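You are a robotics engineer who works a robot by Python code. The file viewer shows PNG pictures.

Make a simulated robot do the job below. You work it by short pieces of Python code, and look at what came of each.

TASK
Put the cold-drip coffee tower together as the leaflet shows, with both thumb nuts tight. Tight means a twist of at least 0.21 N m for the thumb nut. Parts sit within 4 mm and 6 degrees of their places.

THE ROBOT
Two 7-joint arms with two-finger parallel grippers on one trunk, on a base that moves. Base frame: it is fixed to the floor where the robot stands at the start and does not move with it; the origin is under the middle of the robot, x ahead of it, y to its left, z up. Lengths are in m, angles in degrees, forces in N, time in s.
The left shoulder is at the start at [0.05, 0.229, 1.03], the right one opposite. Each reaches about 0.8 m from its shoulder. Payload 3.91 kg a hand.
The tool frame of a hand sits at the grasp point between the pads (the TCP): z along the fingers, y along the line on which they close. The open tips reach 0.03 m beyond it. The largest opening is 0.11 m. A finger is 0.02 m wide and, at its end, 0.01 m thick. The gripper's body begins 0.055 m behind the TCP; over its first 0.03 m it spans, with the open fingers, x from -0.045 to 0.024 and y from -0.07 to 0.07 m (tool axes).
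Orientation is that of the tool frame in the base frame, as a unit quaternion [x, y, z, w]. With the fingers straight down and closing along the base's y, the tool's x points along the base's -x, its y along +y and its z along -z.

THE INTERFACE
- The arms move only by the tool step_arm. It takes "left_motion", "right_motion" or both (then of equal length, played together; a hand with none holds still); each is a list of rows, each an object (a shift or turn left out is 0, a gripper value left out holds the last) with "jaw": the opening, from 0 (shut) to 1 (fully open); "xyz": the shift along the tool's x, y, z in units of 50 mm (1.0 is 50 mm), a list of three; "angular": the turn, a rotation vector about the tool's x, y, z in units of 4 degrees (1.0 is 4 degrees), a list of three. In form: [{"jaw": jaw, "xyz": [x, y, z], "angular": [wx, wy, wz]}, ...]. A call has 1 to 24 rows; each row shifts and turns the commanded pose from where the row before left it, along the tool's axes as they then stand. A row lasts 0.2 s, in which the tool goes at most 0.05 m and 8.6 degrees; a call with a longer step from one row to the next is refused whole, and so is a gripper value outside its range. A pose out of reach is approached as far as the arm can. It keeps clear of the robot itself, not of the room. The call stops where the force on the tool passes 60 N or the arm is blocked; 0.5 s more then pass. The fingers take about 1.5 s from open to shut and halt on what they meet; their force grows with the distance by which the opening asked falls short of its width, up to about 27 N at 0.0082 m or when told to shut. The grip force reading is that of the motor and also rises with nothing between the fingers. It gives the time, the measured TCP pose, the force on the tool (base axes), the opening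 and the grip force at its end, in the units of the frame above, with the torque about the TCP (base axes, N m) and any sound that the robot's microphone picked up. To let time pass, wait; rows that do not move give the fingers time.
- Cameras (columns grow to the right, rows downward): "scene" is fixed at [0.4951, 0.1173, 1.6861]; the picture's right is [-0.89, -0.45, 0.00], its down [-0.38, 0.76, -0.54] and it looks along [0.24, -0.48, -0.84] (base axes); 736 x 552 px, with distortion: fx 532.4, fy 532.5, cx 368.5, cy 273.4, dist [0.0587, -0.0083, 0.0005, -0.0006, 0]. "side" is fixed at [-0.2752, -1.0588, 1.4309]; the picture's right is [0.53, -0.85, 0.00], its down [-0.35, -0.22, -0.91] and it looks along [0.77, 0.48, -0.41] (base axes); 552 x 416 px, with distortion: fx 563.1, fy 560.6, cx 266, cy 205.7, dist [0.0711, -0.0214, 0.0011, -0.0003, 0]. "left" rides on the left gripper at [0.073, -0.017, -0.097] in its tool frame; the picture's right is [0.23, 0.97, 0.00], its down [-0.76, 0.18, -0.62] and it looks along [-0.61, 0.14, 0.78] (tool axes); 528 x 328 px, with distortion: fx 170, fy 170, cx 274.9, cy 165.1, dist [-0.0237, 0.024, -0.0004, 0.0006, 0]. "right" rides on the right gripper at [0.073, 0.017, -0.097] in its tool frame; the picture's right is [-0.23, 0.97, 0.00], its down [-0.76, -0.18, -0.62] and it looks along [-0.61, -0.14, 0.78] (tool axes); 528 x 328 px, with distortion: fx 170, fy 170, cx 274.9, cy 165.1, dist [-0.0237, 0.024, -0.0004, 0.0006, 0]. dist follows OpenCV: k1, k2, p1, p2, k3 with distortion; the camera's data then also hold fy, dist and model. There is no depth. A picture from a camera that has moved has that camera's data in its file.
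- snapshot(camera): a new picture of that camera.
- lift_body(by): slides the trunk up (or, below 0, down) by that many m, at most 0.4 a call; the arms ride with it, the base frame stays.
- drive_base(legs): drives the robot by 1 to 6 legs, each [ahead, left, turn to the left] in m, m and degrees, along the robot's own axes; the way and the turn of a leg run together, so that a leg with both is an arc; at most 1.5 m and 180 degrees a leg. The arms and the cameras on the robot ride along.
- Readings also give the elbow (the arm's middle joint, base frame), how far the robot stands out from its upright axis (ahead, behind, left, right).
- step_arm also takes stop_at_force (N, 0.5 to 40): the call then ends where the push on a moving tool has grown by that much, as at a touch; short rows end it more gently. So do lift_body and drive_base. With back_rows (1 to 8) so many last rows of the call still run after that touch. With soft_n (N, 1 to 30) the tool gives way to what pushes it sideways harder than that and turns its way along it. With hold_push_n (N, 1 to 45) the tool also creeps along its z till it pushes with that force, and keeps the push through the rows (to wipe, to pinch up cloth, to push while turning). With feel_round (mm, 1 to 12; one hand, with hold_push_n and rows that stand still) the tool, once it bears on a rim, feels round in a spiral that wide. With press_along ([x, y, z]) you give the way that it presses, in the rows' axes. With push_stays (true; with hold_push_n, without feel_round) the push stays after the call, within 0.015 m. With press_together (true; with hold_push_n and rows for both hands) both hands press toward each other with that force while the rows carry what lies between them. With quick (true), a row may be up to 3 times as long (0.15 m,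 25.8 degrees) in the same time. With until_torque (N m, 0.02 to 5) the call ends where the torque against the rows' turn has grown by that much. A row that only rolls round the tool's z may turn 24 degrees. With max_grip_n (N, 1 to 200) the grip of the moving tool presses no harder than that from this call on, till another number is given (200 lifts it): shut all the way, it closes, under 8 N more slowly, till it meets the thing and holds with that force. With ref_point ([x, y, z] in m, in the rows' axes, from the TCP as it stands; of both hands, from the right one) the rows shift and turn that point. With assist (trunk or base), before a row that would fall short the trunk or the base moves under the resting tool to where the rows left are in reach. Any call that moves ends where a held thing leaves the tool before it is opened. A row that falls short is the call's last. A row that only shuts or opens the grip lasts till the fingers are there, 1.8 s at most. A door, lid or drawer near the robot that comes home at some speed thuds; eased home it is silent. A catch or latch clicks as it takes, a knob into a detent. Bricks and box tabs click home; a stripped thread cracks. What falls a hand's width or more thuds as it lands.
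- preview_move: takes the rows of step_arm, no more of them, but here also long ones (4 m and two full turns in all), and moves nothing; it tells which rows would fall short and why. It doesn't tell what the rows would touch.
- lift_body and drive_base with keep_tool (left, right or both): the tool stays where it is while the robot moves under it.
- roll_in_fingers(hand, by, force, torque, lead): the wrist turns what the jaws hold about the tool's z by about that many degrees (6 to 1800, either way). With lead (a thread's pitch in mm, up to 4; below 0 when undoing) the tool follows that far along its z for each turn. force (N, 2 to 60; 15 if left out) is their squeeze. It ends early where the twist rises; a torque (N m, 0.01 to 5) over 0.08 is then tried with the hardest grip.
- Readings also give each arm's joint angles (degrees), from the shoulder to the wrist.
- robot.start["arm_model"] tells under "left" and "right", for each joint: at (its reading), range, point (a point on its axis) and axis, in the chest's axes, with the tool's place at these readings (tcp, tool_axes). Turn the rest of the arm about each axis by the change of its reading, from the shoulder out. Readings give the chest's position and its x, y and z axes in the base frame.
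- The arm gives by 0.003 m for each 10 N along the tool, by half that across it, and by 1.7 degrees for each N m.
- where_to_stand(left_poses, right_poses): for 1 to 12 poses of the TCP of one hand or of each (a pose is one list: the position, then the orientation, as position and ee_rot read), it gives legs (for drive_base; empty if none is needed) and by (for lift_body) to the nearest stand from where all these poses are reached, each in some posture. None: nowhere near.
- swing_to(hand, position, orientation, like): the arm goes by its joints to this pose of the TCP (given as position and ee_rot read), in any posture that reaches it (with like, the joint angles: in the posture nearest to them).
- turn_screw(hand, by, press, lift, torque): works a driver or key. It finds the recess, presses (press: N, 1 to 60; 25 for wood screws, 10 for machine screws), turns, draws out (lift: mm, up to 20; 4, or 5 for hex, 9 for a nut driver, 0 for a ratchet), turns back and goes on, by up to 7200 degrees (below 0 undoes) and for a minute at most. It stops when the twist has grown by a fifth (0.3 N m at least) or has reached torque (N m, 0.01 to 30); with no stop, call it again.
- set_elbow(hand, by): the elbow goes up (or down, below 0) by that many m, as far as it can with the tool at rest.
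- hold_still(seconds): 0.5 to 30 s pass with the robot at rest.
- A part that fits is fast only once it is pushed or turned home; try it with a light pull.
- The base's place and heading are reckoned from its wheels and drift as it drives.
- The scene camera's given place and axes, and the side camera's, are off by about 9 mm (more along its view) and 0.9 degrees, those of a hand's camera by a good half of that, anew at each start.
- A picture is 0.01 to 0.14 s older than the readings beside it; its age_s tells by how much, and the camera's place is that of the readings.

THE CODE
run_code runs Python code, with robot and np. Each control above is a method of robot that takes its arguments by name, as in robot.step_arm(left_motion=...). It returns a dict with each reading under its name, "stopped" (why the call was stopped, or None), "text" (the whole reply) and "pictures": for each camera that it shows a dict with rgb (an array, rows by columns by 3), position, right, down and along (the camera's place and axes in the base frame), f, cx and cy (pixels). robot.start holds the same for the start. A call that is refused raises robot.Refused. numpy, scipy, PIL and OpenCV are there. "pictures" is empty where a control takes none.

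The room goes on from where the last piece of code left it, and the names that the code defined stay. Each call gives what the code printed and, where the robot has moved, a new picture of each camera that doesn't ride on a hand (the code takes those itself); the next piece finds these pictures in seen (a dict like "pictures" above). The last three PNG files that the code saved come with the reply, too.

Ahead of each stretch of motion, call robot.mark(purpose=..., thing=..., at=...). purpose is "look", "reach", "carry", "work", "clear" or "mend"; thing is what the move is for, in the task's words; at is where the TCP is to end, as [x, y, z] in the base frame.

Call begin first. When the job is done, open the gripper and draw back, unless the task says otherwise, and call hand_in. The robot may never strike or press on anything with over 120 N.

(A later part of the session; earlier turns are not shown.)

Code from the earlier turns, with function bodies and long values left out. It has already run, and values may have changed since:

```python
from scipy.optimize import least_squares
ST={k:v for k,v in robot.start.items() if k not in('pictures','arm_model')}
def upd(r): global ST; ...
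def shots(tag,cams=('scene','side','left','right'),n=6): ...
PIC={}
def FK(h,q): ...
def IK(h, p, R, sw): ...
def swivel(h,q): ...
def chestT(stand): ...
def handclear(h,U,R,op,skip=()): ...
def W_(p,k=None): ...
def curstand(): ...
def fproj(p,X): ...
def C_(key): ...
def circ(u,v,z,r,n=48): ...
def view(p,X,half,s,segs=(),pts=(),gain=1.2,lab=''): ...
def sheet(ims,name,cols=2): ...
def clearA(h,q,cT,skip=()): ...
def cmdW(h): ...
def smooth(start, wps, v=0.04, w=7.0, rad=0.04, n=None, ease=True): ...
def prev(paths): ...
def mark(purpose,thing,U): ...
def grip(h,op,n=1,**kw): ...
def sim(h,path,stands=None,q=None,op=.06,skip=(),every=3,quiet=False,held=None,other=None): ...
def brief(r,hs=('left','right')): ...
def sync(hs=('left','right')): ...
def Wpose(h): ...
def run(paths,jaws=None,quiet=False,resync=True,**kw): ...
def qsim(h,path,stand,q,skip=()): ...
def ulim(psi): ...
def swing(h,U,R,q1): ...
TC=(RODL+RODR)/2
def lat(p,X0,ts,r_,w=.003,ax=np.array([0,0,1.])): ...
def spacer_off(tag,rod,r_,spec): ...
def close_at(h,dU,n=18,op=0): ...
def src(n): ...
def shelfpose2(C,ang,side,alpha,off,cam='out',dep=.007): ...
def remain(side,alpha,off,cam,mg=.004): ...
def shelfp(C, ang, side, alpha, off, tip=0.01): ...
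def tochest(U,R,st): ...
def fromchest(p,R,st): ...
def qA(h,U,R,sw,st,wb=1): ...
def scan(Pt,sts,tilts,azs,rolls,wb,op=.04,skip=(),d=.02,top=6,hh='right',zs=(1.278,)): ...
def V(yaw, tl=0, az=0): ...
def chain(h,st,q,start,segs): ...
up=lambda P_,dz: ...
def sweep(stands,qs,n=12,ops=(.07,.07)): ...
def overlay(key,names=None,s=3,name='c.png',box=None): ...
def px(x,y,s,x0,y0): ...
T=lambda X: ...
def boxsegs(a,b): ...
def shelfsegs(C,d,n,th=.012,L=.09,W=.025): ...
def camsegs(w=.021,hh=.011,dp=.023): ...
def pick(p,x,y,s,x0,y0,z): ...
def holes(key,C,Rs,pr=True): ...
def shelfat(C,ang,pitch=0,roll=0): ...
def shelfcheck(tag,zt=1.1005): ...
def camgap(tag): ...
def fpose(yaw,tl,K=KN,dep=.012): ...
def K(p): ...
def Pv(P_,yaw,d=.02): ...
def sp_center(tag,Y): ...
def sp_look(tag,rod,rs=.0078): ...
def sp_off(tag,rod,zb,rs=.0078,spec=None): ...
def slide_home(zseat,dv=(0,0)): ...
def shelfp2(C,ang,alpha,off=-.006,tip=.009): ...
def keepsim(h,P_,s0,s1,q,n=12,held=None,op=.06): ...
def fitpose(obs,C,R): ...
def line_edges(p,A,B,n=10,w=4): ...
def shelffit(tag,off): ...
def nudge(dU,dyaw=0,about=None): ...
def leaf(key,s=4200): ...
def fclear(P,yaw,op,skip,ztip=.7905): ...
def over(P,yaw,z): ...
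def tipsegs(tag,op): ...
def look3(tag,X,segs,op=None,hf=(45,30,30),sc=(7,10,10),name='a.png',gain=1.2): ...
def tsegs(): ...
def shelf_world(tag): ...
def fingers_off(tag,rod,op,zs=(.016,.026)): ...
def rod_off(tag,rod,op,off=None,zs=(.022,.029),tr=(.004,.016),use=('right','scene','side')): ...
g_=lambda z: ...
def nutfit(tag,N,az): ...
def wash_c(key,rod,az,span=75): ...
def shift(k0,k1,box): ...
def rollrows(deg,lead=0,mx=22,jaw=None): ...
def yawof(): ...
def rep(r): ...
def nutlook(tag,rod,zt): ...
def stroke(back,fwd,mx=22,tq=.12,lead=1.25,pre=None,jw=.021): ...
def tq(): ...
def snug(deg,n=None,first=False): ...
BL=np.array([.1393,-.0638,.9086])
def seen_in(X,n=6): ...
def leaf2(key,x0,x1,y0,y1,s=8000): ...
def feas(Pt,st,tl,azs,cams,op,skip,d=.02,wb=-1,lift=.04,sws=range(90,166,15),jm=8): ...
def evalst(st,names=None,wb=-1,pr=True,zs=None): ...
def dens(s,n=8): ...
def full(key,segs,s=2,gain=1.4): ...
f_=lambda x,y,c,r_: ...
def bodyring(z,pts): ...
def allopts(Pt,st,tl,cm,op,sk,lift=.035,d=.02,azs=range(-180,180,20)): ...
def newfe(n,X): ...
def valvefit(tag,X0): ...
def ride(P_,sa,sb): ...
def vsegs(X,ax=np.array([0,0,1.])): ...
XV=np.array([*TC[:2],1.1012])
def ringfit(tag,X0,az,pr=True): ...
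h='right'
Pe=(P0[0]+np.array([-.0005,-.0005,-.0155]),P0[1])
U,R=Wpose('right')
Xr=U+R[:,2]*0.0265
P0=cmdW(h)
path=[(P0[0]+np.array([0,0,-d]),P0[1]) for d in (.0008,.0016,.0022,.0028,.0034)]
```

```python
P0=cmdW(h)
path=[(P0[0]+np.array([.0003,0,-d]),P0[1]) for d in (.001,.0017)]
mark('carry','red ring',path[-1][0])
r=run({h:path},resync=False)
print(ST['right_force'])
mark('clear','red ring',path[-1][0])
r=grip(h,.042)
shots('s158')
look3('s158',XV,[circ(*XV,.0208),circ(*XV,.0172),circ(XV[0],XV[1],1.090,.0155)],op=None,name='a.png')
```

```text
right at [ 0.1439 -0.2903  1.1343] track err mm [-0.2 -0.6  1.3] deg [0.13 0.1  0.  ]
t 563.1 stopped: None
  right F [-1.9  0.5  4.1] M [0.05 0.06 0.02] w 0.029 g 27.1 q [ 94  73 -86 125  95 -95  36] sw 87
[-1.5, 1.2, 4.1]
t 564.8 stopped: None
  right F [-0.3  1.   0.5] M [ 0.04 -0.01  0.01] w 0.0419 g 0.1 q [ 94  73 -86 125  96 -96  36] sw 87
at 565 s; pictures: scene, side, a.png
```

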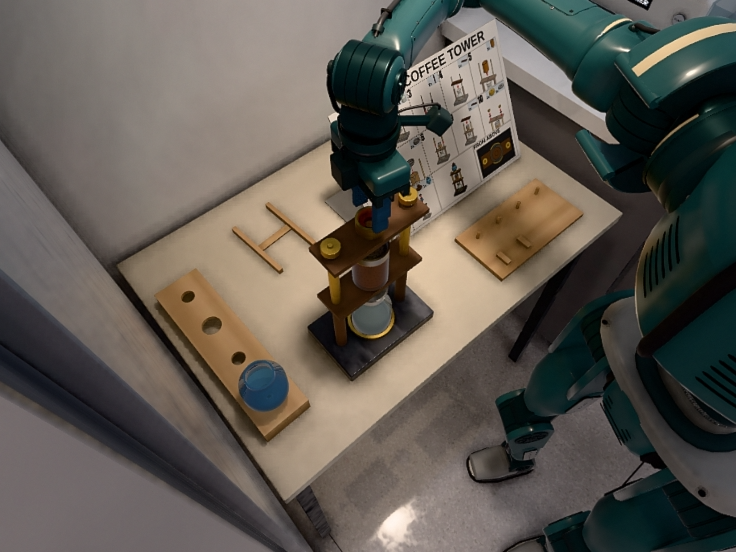

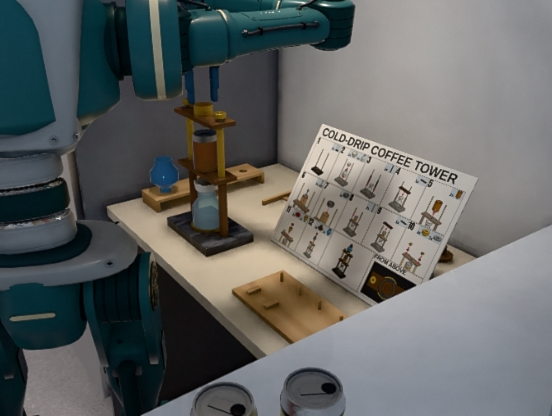

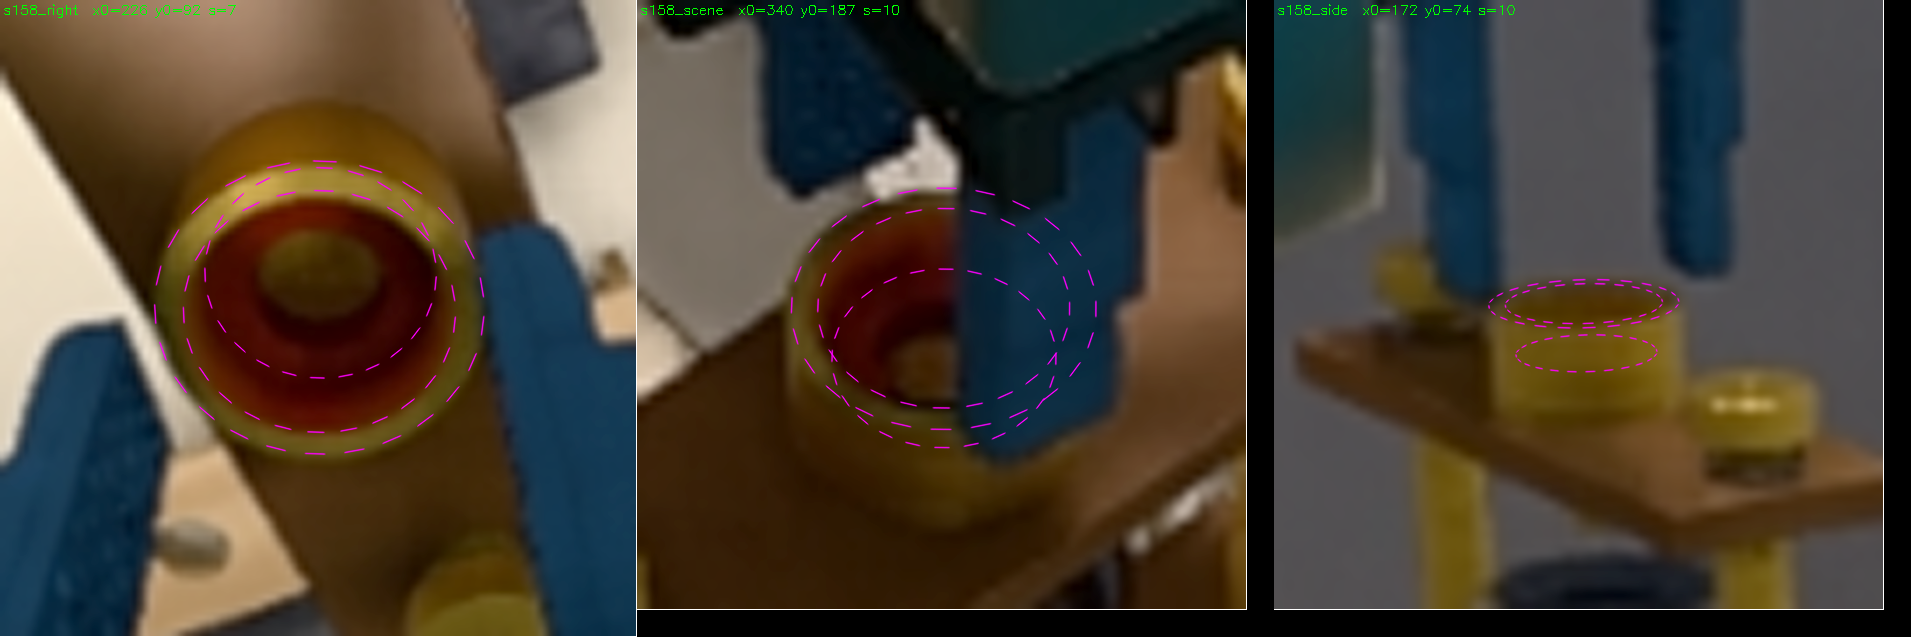

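```python
X=np.array([XV[0],XV[1],1.092])
segs=[circ(XV[0],XV[1],1.090,.0155),circ(XV[0],XV[1],1.090,.0085),circ(XV[0],XV[1],1.083,.0085)]
sheet([view(C_('s158_right'),X,28,11,[],gain=2.0),view(C_('s158_right'),X,28,11,segs,gain=2.0),view(C_('s158_scene'),X,20,15,[],gain=2.0),view(C_('s158_scene'),X,20,15,segs,gain=2.0)],'a.png',2)
print(Wpose(h)[0],cmdW(h)[0])
```

```text
[ 0.1453 -0.2896  1.1386] [ 0.1441 -0.2896  1.133 ]
at 565 s; pictures: a.png
```

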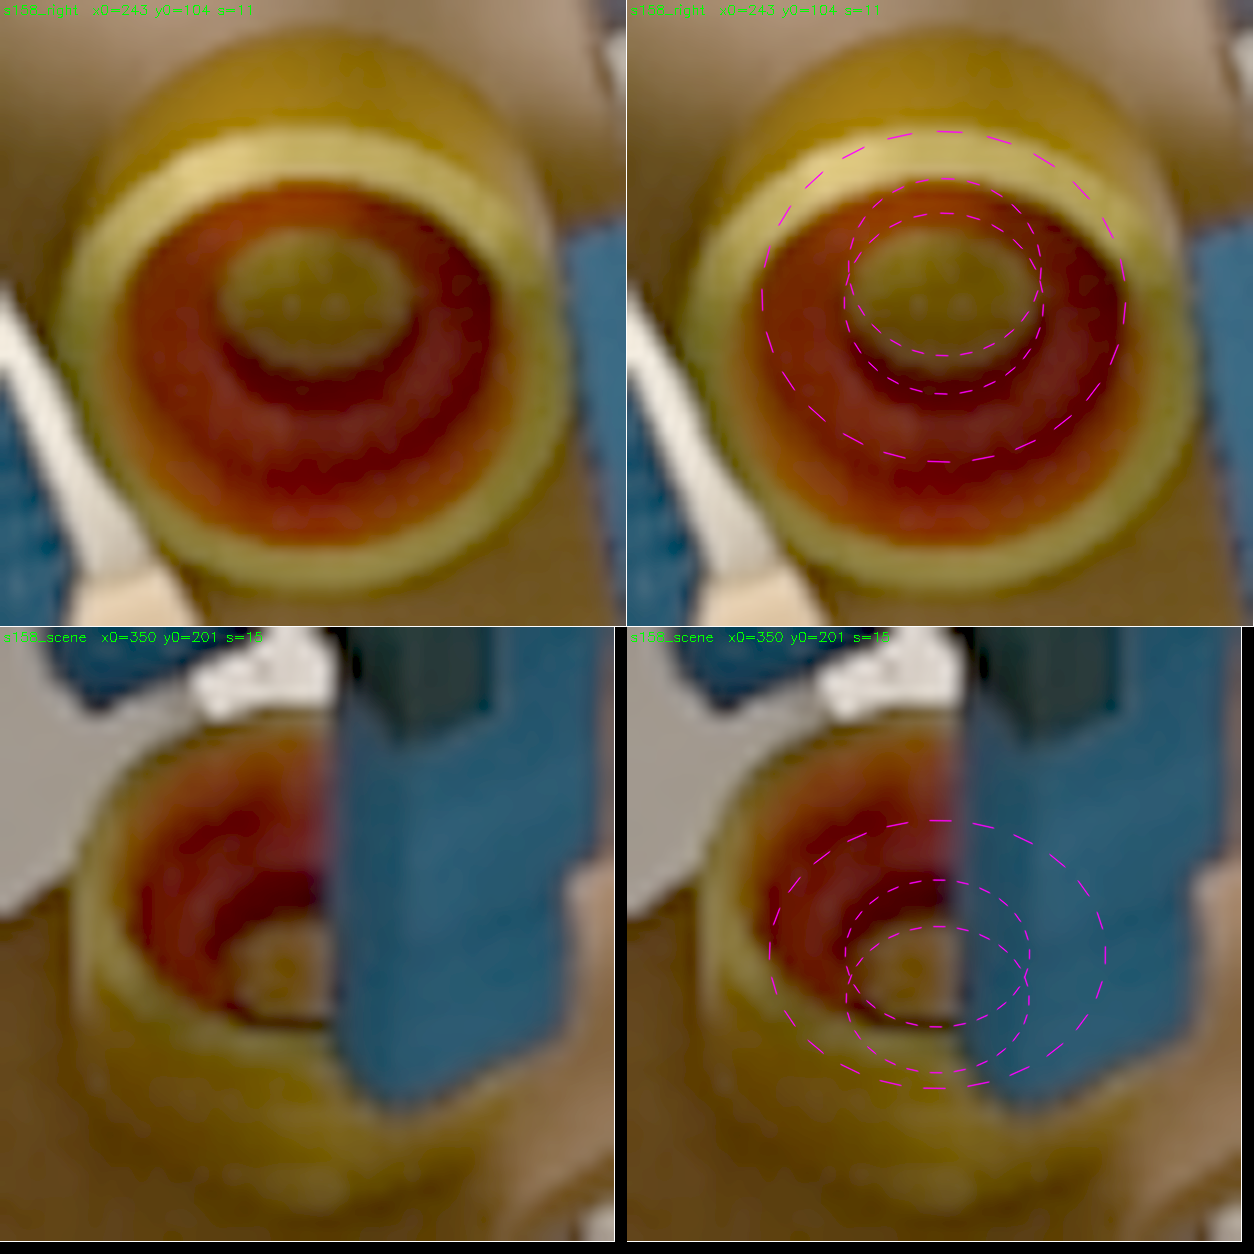

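```python
sync()
Xb=np.array([BL[0],BL[1],.865])
sg=[circ(*BL,.022),circ(BL[0],BL[1],.893,.022),circ(BL[0],BL[1],.858,.039),circ(BL[0],BL[1],.8145,.0145)]
sheet([view(C_('s158_scene'),Xb,40,8,[],gain=1.5),view(C_('s158_scene'),Xb,40,8,sg,gain=1.5),view(C_('s158_side'),Xb,32,10,[],gain=1.5),view(C_('s158_side'),Xb,32,10,sg,gain=1.5)],'a.png',2)
print([k for k in PIC if k.endswith('right')][-60:])
```

```text
['s99_right', 's100_right', 's101_right', 's102_right', 's103_right', 's104_right', 's105_right', 's106_right', 's107_right', 's108_right', 's109_right', 's110_right', 's111_right', 's112_right', 's113_right', 's114_right', 's115_right', 's116_right', 's117_right', 's118_right', 's119_right', 's120_right', 's121_right', 's122_right', 's123_right', 's124_right', 's125_right', 's126_right', 's127_right', 's128_right', 's129_right', 's130_right', 's131_right', 's132_right', 's133_right', 's134_right', 's135_right', 's136_right', 's137_right', 's138_right', 's139_right', 's140_right', 's141_right', 's142_right', 's143_right', 's144_right', 's145_right', 's146_right', 's147_right', 's148_right', 's149_right', 's150_right', 's151_right', 's152_right', 's153_right', 's154_right', 's155_right', 's156_right', 's157_right', 's158_right']
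at 565 s; pictures: a.png
```

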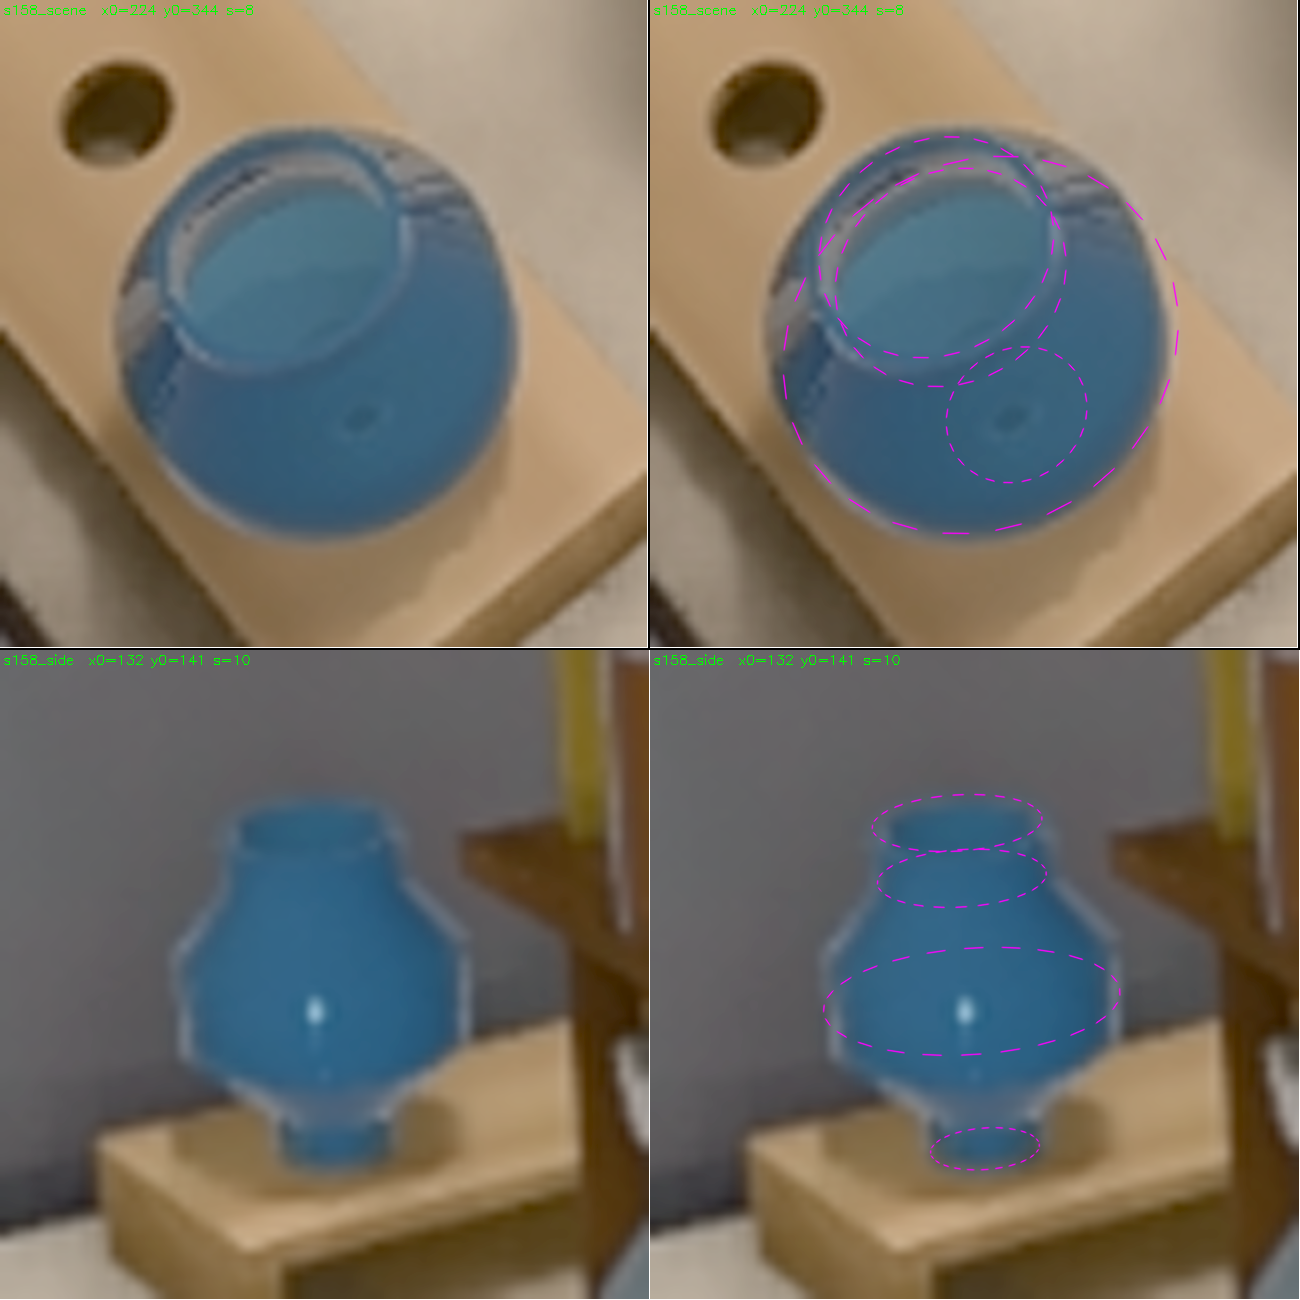

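```python
print(curstand())
q0=np.array(ST['right_joint angles'],float);P0=cmdW(h)
for yaw in (-100,-115,-130,-145):
  for tl in (0,8,15):
    R=V(yaw,tl,yaw+180) if tl else V(yaw)
    Pg=np.array([BL[0],BL[1],.9015]);Ug=Pg-R[:,2]*.021
    wps=[(np.array([TC[0],TC[1],1.165]),P0[1]),(np.array([.14,-.10,1.15]),R),(Ug+[0,0,.12],R),(Ug,R)]
    pa=smooth(P0,wps)
    a=qsim(h,pa[3:],curstand(),q0,('blue',))
    print(yaw,tl,a,'sw',round(swivel(h,np.array(a['q'],float))),handclear(h,Ug,R,.064,('blue',))[0])
```

```text
(np.float64(-0.2785666704865073), np.float64(-0.4783609512761079), np.float64(63.81312344901848), np.float64(1.2852))
-100 0 {'clear': (0.016, 'nutL'), 'jm': 18, 'err': 0.0, 'step': 22, 'tot': 190, 'm6': 73, 'q': [74, 28, -95, 65, 82, -73, 23]} sw 93 (0.037, 'fridge')
-100 8 {'clear': (0.007, 'nutL'), 'jm': 21, 'err': 0.0, 'step': 18, 'tot': 182, 'm6': 66, 'q': [73, 33, -95, 74, 76, -66, 29]} sw 93 (0.035, 'yeL')
-100 15 {'clear': (-0.004, 'nutL'), 'jm': 24, 'err': 0.0, 'step': 16, 'tot': 181, 'm6': 59, 'q': [72, 37, -95, 81, 69, -59, 34]} sw 93 (0.027, 'shT')
-115 0 {'clear': (0.016, 'nutL'), 'jm': 18, 'err': 0.0, 'step': 22, 'tot': 192, 'm6': 73, 'q': [74, 28, -95, 65, 82, -73, 38]} sw 93 (0.037, 'fridge')
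-115 8 {'clear': (0.008, 'nutL'), 'jm': 21, 'err': 0.0, 'step': 18, 'tot': 190, 'm6': 67, 'q': [73, 32, -96, 75, 74, -67, 45]} sw 93 (0.05, 'fridge')
-115 15 {'clear': (-0.002, 'nutL'), 'jm': 23, 'err': 0.0, 'step': 17, 'tot': 196, 'm6': 62, 'q': [73, 36, -97, 82, 65, -62, 53]} sw 94 (0.04, 'shU')
-130 0 {'clear': (0.016, 'nutL'), 'jm': 18, 'err': 0.0, 'step': 22, 'tot': 206, 'm6': 73, 'q': [74, 28, -95, 65, 82, -73, 53]} sw 93 (0.034, 'fridge')
-130 8 {'clear': (0.009, 'nutL'), 'jm': 20, 'err': 0.0, 'step': 19, 'tot': 207, 'm6': 68, 'q': [74, 31, -96, 74, 73, -68, 62]} sw 93 (0.042, 'fridge')
-130 15 {'clear': (-0.001, 'nutL'), 'jm': 22, 'err': 0.0, 'step': 20, 'tot': 215, 'm6': 65, 'q': [73, 34, -98, 81, 64, -65, 70]} sw 94 (0.049, 'shU')
-145 0 {'clear': (0.017, 'nutL'), 'jm': 17, 'err': 0.0, 'step': 19, 'tot': 224, 'm6': 72, 'q': [74, 28, -96, 65, 83, -72, 68]} sw 94 (0.028, 'fridge')
-145 8 {'clear': (0.011, 'nutL'), 'jm': 18, 'err': 0.0, 'step': 20, 'tot': 225, 'm6': 70, 'q': [74, 30, -97, 73, 73, -70, 77]} sw 94 (0.034, 'fridge')
-145 15 {'clear': (0.004, 'nutL'), 'jm': 19, 'err': 0.0, 'step': 21, 'tot': 233, 'm6': 69, 'q': [74, 31, -99, 79, 63, -69, 85]} sw 95 (0.039, 'fridge')
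at 565 s; pictures: none, as the robot has not moved
```

```python
cT=chestT(curstand())
print('elbow now',(cT[1]@FK(h,q0)['E']+cT[0]).round(3),W_(ST['right_elbow']).round(3) if 'right_elbow' in ST else [k for k in ST])
Ph=(np.array([TC[0],TC[1],1.165]),P0[1])
for sw in (87,100,110,120,130):
    qs=[q for q in IK(h,cT[1].T@(Ph[0]-cT[0]),cT[1].T@Ph[1],sw)]
    q=min(qs,key=lambda a:np.abs(a-q0).max())
    print('sw',sw,q.round(),'elbow z',(cT[1]@FK(h,q)['E']+cT[0]).round(3))
    R=V(-110);Ug=np.array([BL[0],BL[1],.9225])
    chain(h,curstand(),q,Ph,[('reach',[(np.array([.14,-.10,1.15]),R),(Ug+[0,0,.12],R),(Ug,R)],('blue',)),('lift',[(Ug+[0,0,.09],R),(np.array([.14,-.09,1.25]),R),(np.array([TC[0],TC[1],1.26]),R),(np.array([TC[0],TC[1],1.21]),R)],('blue',))])
```

```text
elbow now [ 0.258 -0.564  1.295] [ 0.258 -0.564  1.296]
sw 87 [102.  72. -89. 124. 100. -98.  36.] elbow z [ 0.257 -0.563  1.309]
    reach {'clear': (0.021, 'nutL'), 'jm': 17, 'err': 0.0, 'step': 8, 'tot': 195, 'm6': 71, 'q': [76, 28, -99, 65, 85, -71, 33]} sw 97
    lift {'clear': (0.036, 'nutL'), 'jm': 8, 'err': 0.0, 'step': 9, 'tot': 245, 'm6': 73, 'q': [114, 71, -94, 121, 107, -102, 46]} sw 87
sw 100 [ 135.   69. -127.  124.  106.  -87.   34.] elbow z [ 0.247 -0.571  1.366]
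    reach {'clear': (0.043, 'fridge'), 'jm': 21, 'err': 0.0, 'step': 8, 'tot': 211, 'm6': 58, 'q': [89, 23, -125, 65, 105, -58, 32]} sw 121
    lift {'clear': (0.043, 'fridge'), 'jm': 17, 'err': 0.0, 'step': 9, 'tot': 251, 'm6': 60, 'q': [138, 68, -121, 121, 111, -93, 43]} sw 97
sw 110 [ 150.   63. -145.  124.  111.  -79.   31.] elbow z [ 0.232 -0.571  1.409]
    reach {'clear': (0.043, 'fridge'), 'jm': 7, 'err': 0.0, 'step': 8, 'tot': 224, 'm6': 58, 'q': [89, 23, -125, 65, 106, -58, 32]} sw 121
    lift {'clear': (0.043, 'fridge'), 'jm': 18, 'err': 0.0, 'step': 9, 'tot': 251, 'm6': 60, 'q': [138, 68, -122, 121, 111, -93, 43]} sw 97
sw 120 [-22. 125.  23. 124. 116. -70.  27.] elbow z [ 0.211 -0.566  1.449]
    reach {'clear': (0.013, 'nutL'), 'jm': 0, 'err': 0.117, 'step': 12, 'tot': 271, 'm6': 38, 'q': [-64, 147, 30, 97, 112, -38, 37]} sw 138
    lift {'clear': (0.025, 'nutL'), 'jm': 0, 'err': 0.102, 'step': 10, 'tot': 270, 'm6': 41, 'q': [-45, 111, 62, 121, 110, -95, 43]} sw 95
sw 130 [-18. 133.  15. 124. 122. -63.  22.] elbow z [ 0.186 -0.556  1.485]
    reach {'clear': (0.01, 'nutL'), 'jm': 1, 'err': 0.13, 'step': 9, 'tot': 255, 'm6': 37, 'q': [-61, 145, 28, 100, 112, -37, 37]} sw 138
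    lift {'clear': (0.021, 'nutL'), 'jm': 1, 'err': 0.118, 'step': 9, 'tot': 270, 'm6': 40, 'q': [-45, 111, 61, 121, 111, -94, 43]} sw 96
at 565 s; pictures: none, as the robot has not moved
```

```python
R=V(-110);Ug=np.array([BL[0],BL[1],.9225])
wps=[(np.array([TC[0],TC[1],1.172]),P0[1]),(np.array([.14,-.085,1.155]),R),(Ug+[0,0,.075],R)]
pa=smooth(P0,wps,v=.035,rad=.03)
q=sim(h,pa,op=.064,every=1,skip=('blue',))
print(len(pa));prev({h:pa})
for sw in (95,105,115,125):
    for U in (Ug+[0,0,.075],Ug):
        qq=min(IK(h,cT[1].T@(U-cT[0]),cT[1].T@R,sw),key=lambda a:np.abs(a-q).max())
        print(sw,U,qq.round(),(cT[1]@FK(h,qq)['E']+cT[0]).round(3),clearA(h,qq,cT,('blue',)))
```

```text
0 [ 0.145 -0.289  1.157] [ 96  73 -85 124  98 -99  36] sw 86 err 0.0 (0.168, 'shU') (0.027, 'valveT')  0.338
   1 [ 0.144 -0.263  1.17 ] [  98   67  -84  119   99 -100   38] sw 86 err 0.0 (0.181, 'shU') (0.039, 'valveT')  0.338
   2 [ 0.143 -0.231  1.167] [ 97  62 -85 113  98 -99  39] sw 87 err 0.0 (0.178, 'shU') (0.041, 'nutL')  0.338
   3 [ 0.143 -0.198  1.164] [ 97  56 -86 107  97 -98  40] sw 87 err 0.0 (0.173, 'fridge') (0.037, 'nutL')  0.338
   4 [ 0.142 -0.165  1.162] [ 97  50 -87 100  96 -97  40] sw 88 err 0.0 (0.141, 'fridge') (0.043, 'nutL')  0.338
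   5 [ 0.141 -0.133  1.159] [ 96  45 -87  93  95 -97  40] sw 88 err 0.0 (0.109, 'fridge') (0.064, 'nutL')  0.338
   6 [ 0.14  -0.1    1.155] [ 96  39 -88  84  94 -96  39] sw 89 err 0.0 (0.077, 'fridge') (0.073, 'fridge')  0.338
   7 [ 0.14  -0.082  1.131] [ 94  36 -89  80  92 -94  38] sw 89 err 0.0 (0.059, 'fridge') (0.055, 'fridge')  0.338
   8 [ 0.14  -0.077  1.098] [ 91  35 -90  79  90 -90  38] sw 90 err 0.0 (0.055, 'fridge') (0.05, 'fridge')  0.338
   9 [ 0.14  -0.073  1.066] [ 88  34 -91  78  89 -87  37] sw 91 err 0.0 (0.051, 'fridge') (0.046, 'fridge')  0.338
   10 [ 0.139 -0.069  1.033] [ 85  33 -93  75  87 -83  36] sw 92 err 0.0 (0.047, 'fridge') (0.042, 'fridge')  0.338
   11 [ 0.139 -0.065  1.009] [ 82  32 -93  73  86 -81  36] sw 92 err 0.0 (0.043, 'fridge') (0.038, 'fridge')  0.338
   12 [ 0.139 -0.064  0.997] [ 81  31 -94  72  85 -80  35] sw 92 err 0.0 (0.042, 'fridge') (0.037, 'fridge')  0.338
  worst arm (0.042, 'fridge') hand (0.027, 'valveT') held (9, '') arms 0.338 err 0.0 end [ 81  31 -94  72  85 -80  35] sw 92
13
every row is in reach
95 [ 0.1393 -0.0638  0.9975] [ 83.  31. -97.  72.  87. -78.  35.] [ 0.198 -0.352  1.249] (0.042, 'fridge')
95 [ 0.1393 -0.0638  0.9225] [ 75.  28. -97.  65.  84. -72.  33.] [ 0.183 -0.345  1.209] (0.018, 'nutL')
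105 [ 0.1393 -0.0638  0.9975] [  90.   30. -108.   72.   95.  -72.   35.] [ 0.195 -0.345  1.277] (0.042, 'fridge')
105 [ 0.1393 -0.0638  0.9225] [  81.   27. -108.   65.   92.  -66.   33.] [ 0.182 -0.336  1.233] (0.03, 'nutL')
115 [ 0.1393 -0.0638  0.9975] [  96.   27. -119.   72.  104.  -66.   34.] [ 0.188 -0.337  1.303] (0.042, 'fridge')
115 [ 0.1393 -0.0638  0.9225] [  86.   24. -119.   65.  101.  -61.   32.] [ 0.177 -0.325  1.256] (0.042, 'nutL')
125 [ 0.1393 -0.0638  0.9975] [ 101.   24. -130.   72.  113.  -61.   32.] [ 0.177 -0.327  1.327] (0.043, 'fridge')
125 [ 0.1393 -0.0638  0.9225] [  91.   21. -129.   65.  110.  -56.   31.] [ 0.168 -0.314  1.277] (0.043, 'fridge')
at 565 s; pictures: scene, side
```

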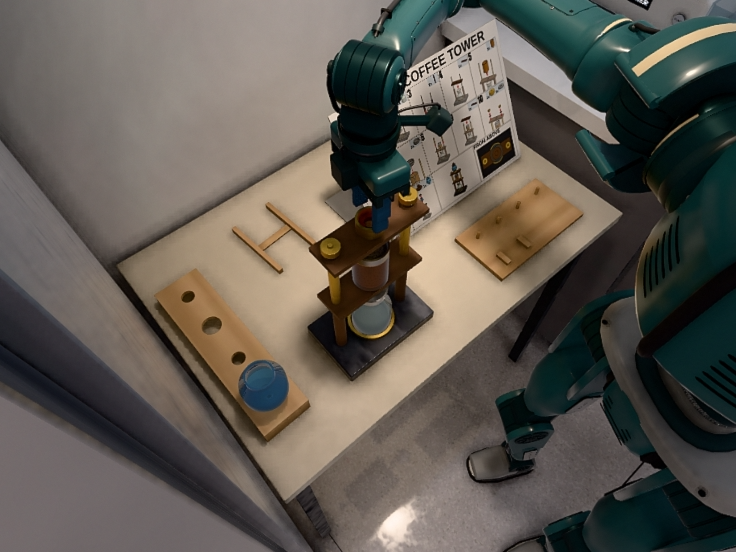

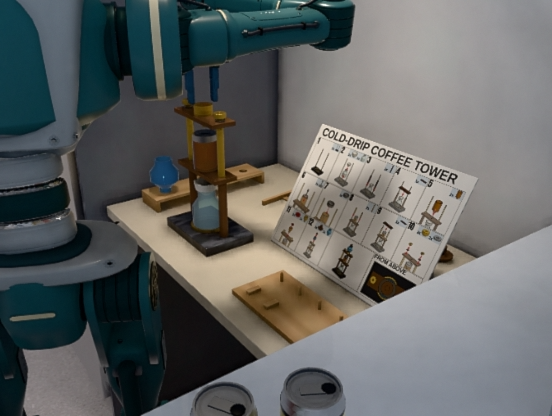

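```python
wps=[(np.array([TC[0],TC[1],1.172]),P0[1]),(np.array([.14,-.085,1.155]),R),(Ug+[0,0,.06],R)]
pa=smooth(P0,wps,v=.035,rad=.03)
mark('reach','blue reservoir',Ug)
r=run({h:pa},{h:[.042,.048,.056,.066]+[.066]*(len(pa)-4)},resync=False)
shots('s159')
print(W_(ST['right_elbow']).round(3))
look3('s159',BL,[circ(*BL,.022),circ(BL[0],BL[1],.893,.022),circ(BL[0],BL[1],.858,.039)],op=.066,hf=(45,40,32),sc=(7,8,10))
```

```text
right at [ 0.1385 -0.064   0.9772] track err mm [-0.8 -0.2 -5.3] deg [ 0.15 -0.34  0.44]
t 568.5 stopped: None
  right F [-0.9 -0.1 -1.1] M [-0.02  0.02  0.02] w 0.0659 g 0.0 q [ 79  30 -94  71  84 -78  35] sw 92
[ 0.195 -0.352  1.233]
at 569 s; pictures: scene, side, a.png
```

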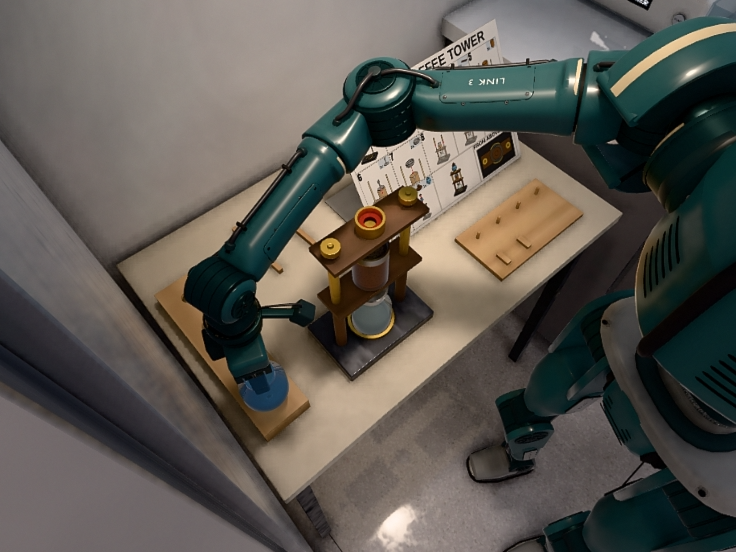

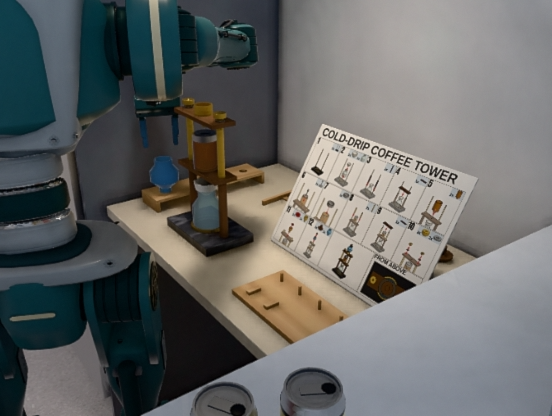

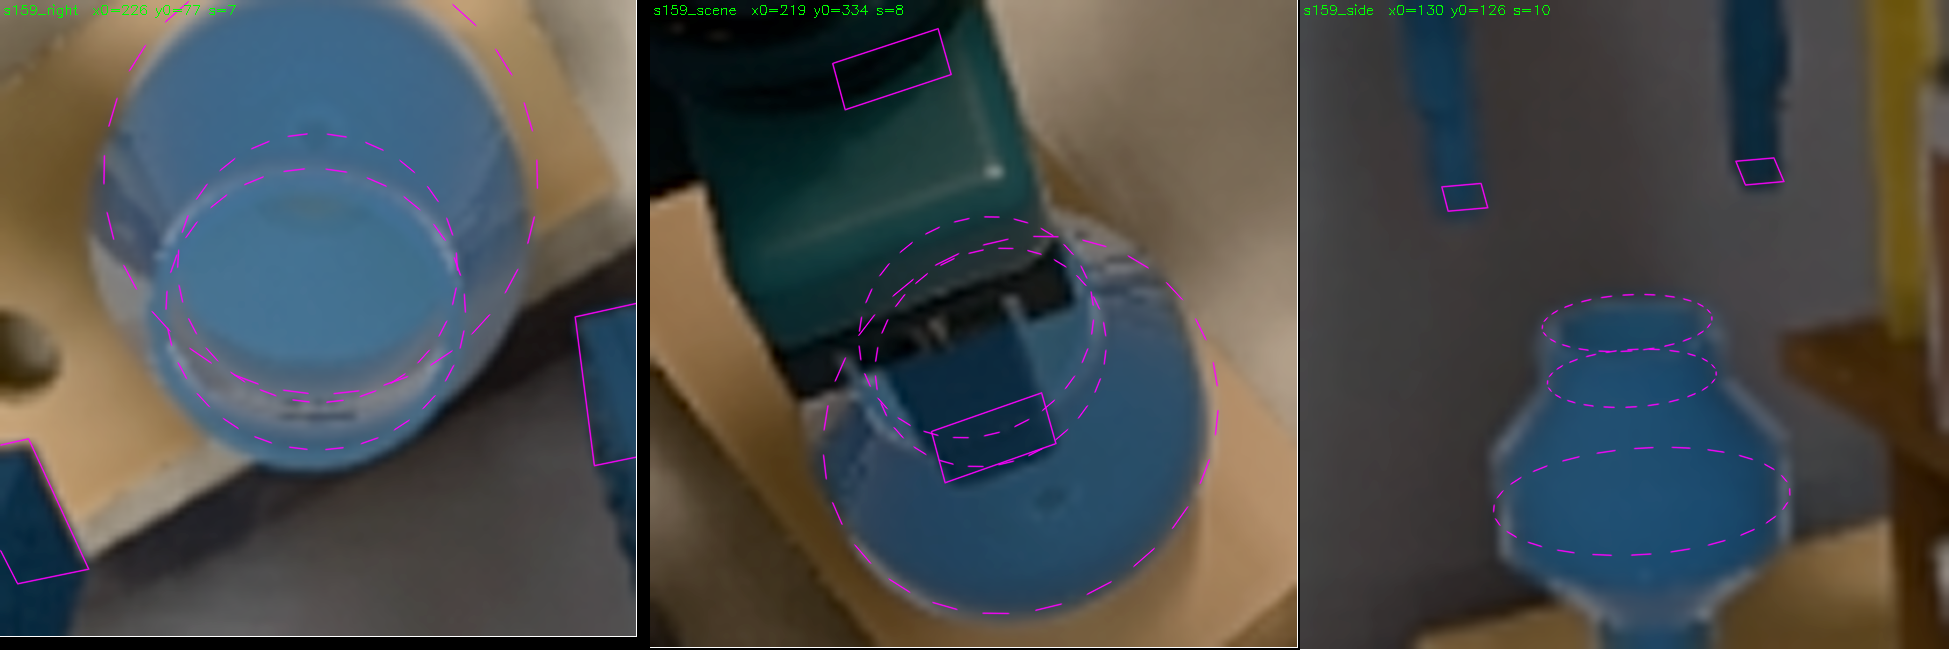

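```python
sync()
def bsegs(X,rn=.023,rb=.039):
    u,v,z=X
    return [circ(u,v,z,rn),circ(u,v,z-.016,rn),circ(u,v,z-.040,rb),circ(u,v,z-.063,rb),circ(u,v,z-.083,.0148),circ(u,v,z-.094,.0148)]
B1=np.array([.1400,-.0615,.9086])
Xb=B1-[0,0,.04]
sheet([view(C_('s159_right'),Xb,50,7,bsegs(B1),gain=1.3),view(C_('s158_scene'),Xb,35,10,bsegs(B1),gain=1.3),view(C_('s158_side'),Xb,28,10,bsegs(B1),gain=1.5)],'a.png',3)
```

```text
at 569 s; pictures: none, as the robot has not moved
```

```python
def bshow(B,kr='s159_right',k2='s158',hf=46,**kw):
    Xb=B-[0,0,.04];sg=bsegs(B,**kw)
    sheet([view(C_(kr),Xb,hf,int(660/(2*hf+1)),sg,gain=1.3),view(C_(k2+'_scene'),Xb,32,10,sg,gain=1.3),view(C_(k2+'_side'),Xb,26,12,sg,gain=1.5)],'a.png',3)
bshow(B1)
```

```text
at 569 s; pictures: a.png
```

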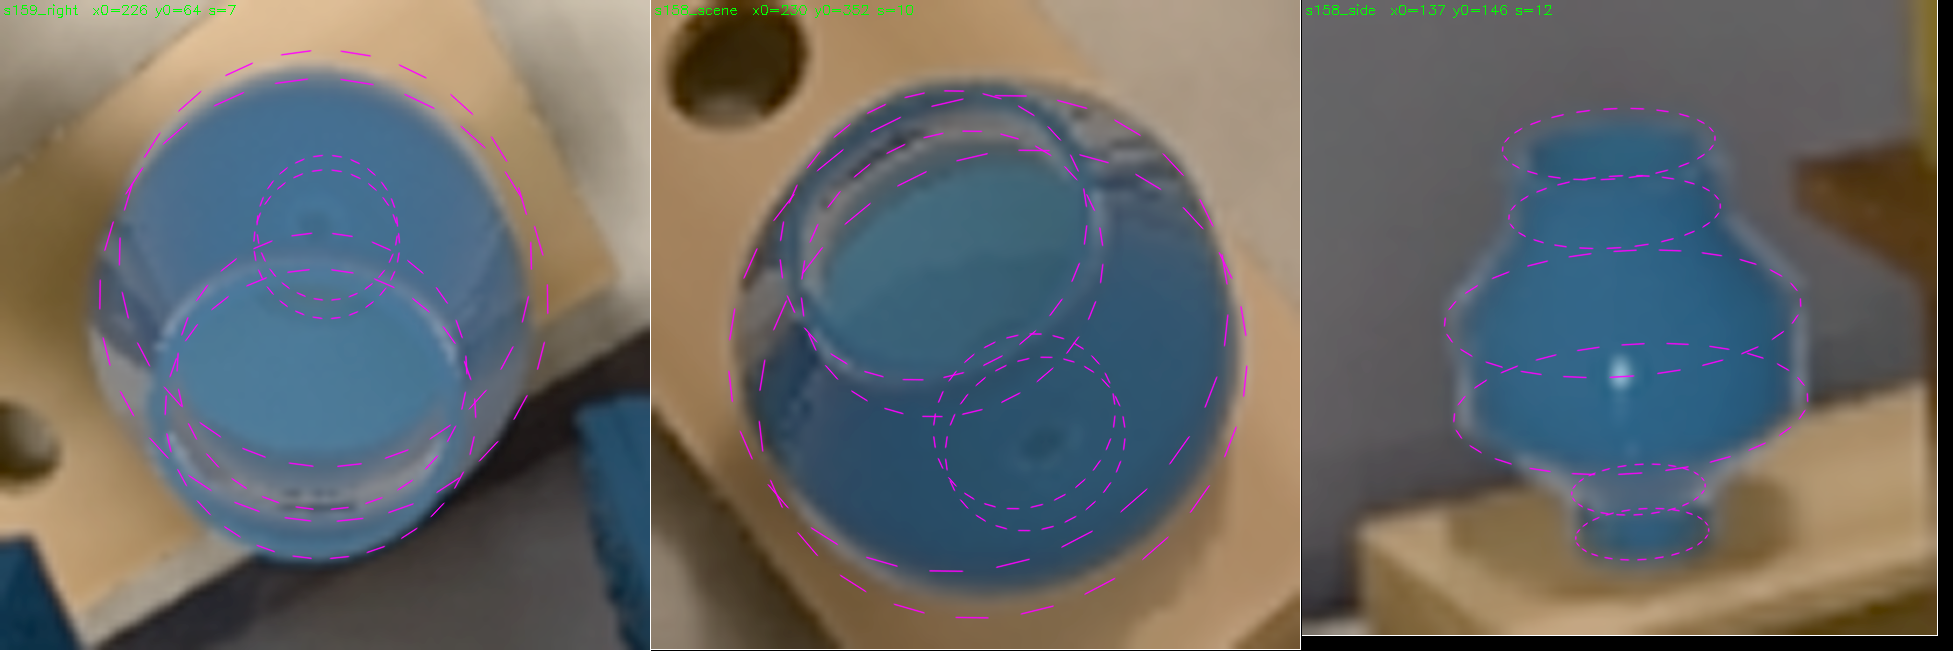

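```python
from scipy.ndimage import map_coordinates
from scipy.spatial import ConvexHull
def silpts(p,X,prof,n=72):
    P3=np.vstack([circ(X[0],X[1],X[2]-d,r,n) for d,r in prof]);w=fproj(p,P3);hl=ConvexHull(w);return w[hl.vertices]
def polyd(poly,E):
    a=poly;b=np.roll(poly,-1,0);t=b-a;nn=np.c_[t[:,1],-t[:,0]];nn/=np.linalg.norm(nn,axis=1)[:,None]+1e-12
    return np.max(np.einsum('eij,ij->ei',E[:,None,:]-a[None],nn),axis=1)
def siledges(p,X,prof,w=3.5,m=80):
    poly=silpts(p,X,prof);c=poly.mean(0);im=p['rgb'].astype(float);g=im[...,0]-im[...,2]*.6;E=[]
    for a in np.linspace(0,2*np.pi,m,endpoint=False):
        d=np.array([np.cos(a),np.sin(a)]);ts=np.arange(3,120,.1);r0=ts[np.argmin(np.abs(polyd(poly,c+ts[:,None]*d)))]
        ts=np.arange(r0-w,r0+w,.1);Q=c+ts[:,None]*d;s=np.array([map_coordinates(im[...,k],[Q[:,1],Q[:,0]],order=3) for k in range(3)]);gr=np.linalg.norm(np.gradient(s,axis=1),axis=0)
        i=np.argmax(gr)
        if 2<i<len(ts)-3: E.append([*Q[i],gr[i]])
    return np.array(E)
prof=lambda rn=.023,rb=.039,d1=.040,d2=.063:[(0,rn),(d1,rb),(d2,rb)]
ks=['s159_right','s158_scene'];B2=np.array([.1425,-.062,.9086])
Es={k:siledges(C_(k),B2,prof()) for k in ks}
for k in ks:
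    p=C_(k);s=least_squares(lambda x:polyd(silpts(p,[x[0],x[1],.9086],prof(x[2],x[3])),Es[k][:,:2]),[*B2[:2],.023,.039],loss='cauchy',f_scale=.3,x_scale=.001,diff_step=1e-3);print(k,s.x.round(4),np.median(np.abs(s.fun)).round(2))
def fj(x): return np.concatenate([polyd(silpts(C_(k),x[:3],prof(*x[3:7])),Es[k][:,:2]) for k in ks])
s=least_squares(fj,[*B2,.023,.039,.04,.063],loss='cauchy',f_scale=.3,x_scale=.001,diff_step=1e-3);print(s.x.round(4),np.median(np.abs(s.fun)).round(2))
bshow(s.x[:3],rn=s.x[3],rb=s.x[4])
```

```text
s159_right [ 0.1438 -0.0602  0.0207  0.0388] 0.24
s158_scene [ 0.1424 -0.0631  0.0213  0.0384] 0.25
[ 0.1414 -0.063   0.9118  0.022   0.037   0.0344  0.0684] 0.31
at 569 s; pictures: a.png
```

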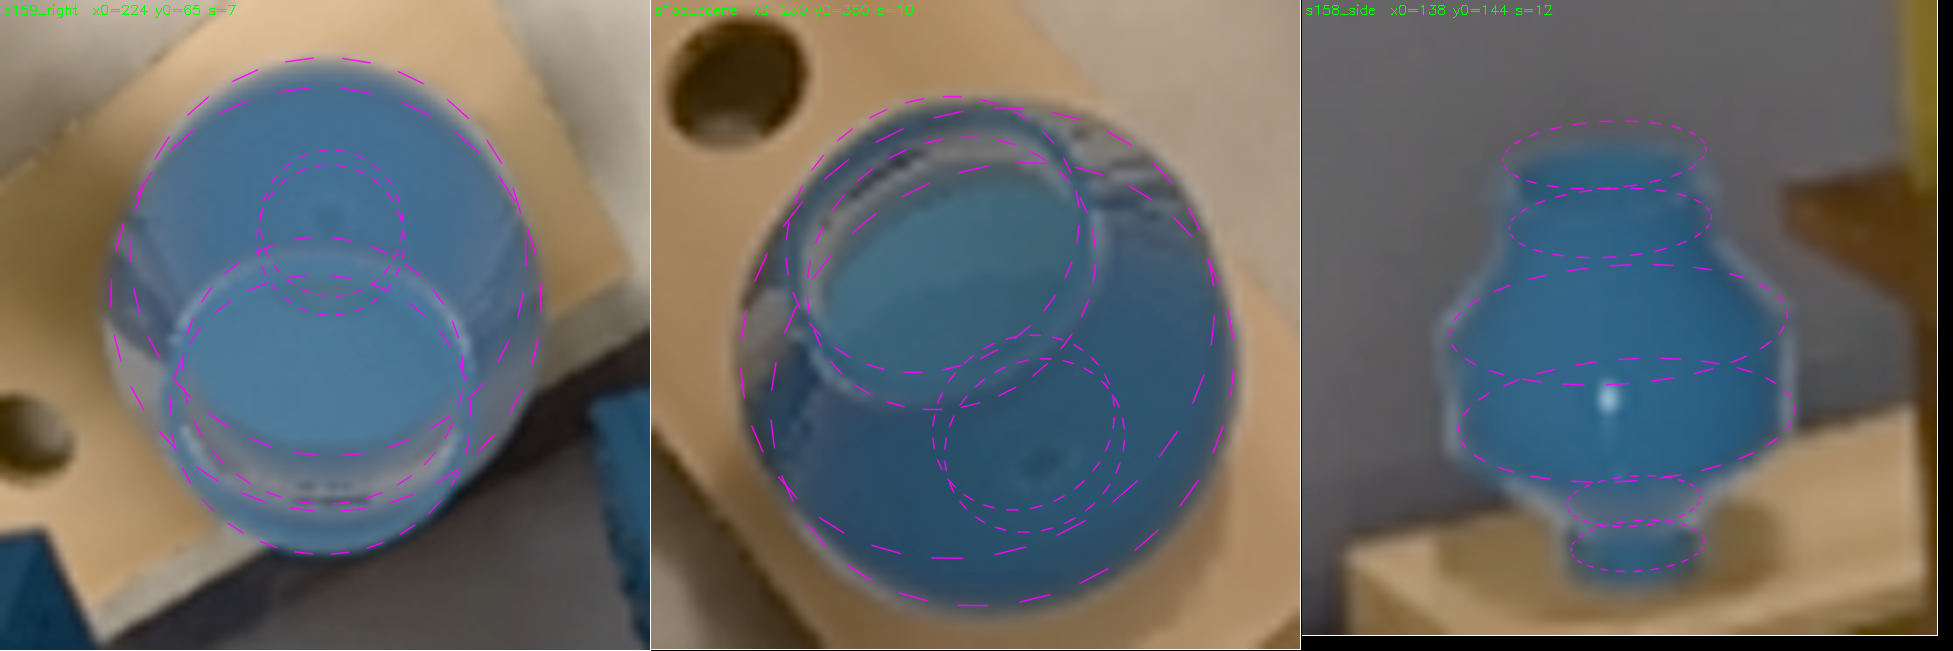

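```python
BL=np.array([.1425,-.0620,.9086]);Ug=np.array([BL[0],BL[1],.9255])
mark('reach','blue reservoir',Ug)
r=upd(robot.set_elbow(hand='right',by=.06));brief(r,(h,));sync()
print(Wpose(h)[0],W_(ST['right_elbow']).round(3))
pa=smooth(cmdW(h),[(Ug,R)],v=.018)
q=sim(h,pa,op=.066,every=1,skip=('blue',))
cl=clearA(h,q,cT,('blue',))
if cl[0]>.03:
    r=run({h:pa},resync=False)
    shots('s160')
    look3('s160',BL,bsegs(BL,rn=.0225,rb=.0385)[:3],op=.066,hf=(64,40,32),sc=(5,8,10))
```

```text
t 569.7 stopped: None
  right F [-0.1 -0.4  0.5] M [0.   0.   0.03] w 0.0659 g 0.1 q [  93   27 -118   71  102  -65   34] sw 114
[ 0.1385 -0.064   0.9772] [ 0.186 -0.335  1.289]
   0 [ 0.139 -0.064  0.969] [  92   27 -119   70  101  -65   34] sw 114 err 0.0 (0.043, 'fridge') (0.037, 'fridge')  0.338
   1 [ 0.14  -0.063  0.955] [  90   26 -119   68  101  -63   33] sw 115 err 0.0 (0.042, 'fridge') (0.036, 'fridge')  0.338
   2 [ 0.141 -0.063  0.941] [  88   25 -119   66  101  -62   32] sw 115 err 0.0 (0.042, 'fridge') (0.036, 'fridge')  0.338
   3 [ 0.142 -0.062  0.93 ] [  87   25 -119   65  101  -61   32] sw 115 err 0.0 (0.042, 'fridge') (0.035, 'fridge')  0.338
   4 [ 0.142 -0.062  0.926] [  86   24 -119   64  101  -61   31] sw 115 err 0.0 (0.041, 'fridge') (0.035, 'fridge')  0.338
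  worst arm (0.041, 'fridge') hand (0.035, 'fridge') held (9, '') arms 0.338 err 0.0 end [  86   24 -119   64  101  -61   31] sw 115
right at [ 0.1407 -0.0624  0.9271] track err mm [-1.8 -0.4  1.6] deg [-0.19  0.09  0.02]
t 571.0 stopped: None
  right F [ 0.4 -0.   0. ] M [-0.05 -0.02  0.  ] w 0.0659 g 0.1 q [  86   24 -118   64  100  -62   32] sw 114
at 571 s; pictures: scene, side, a.png
```

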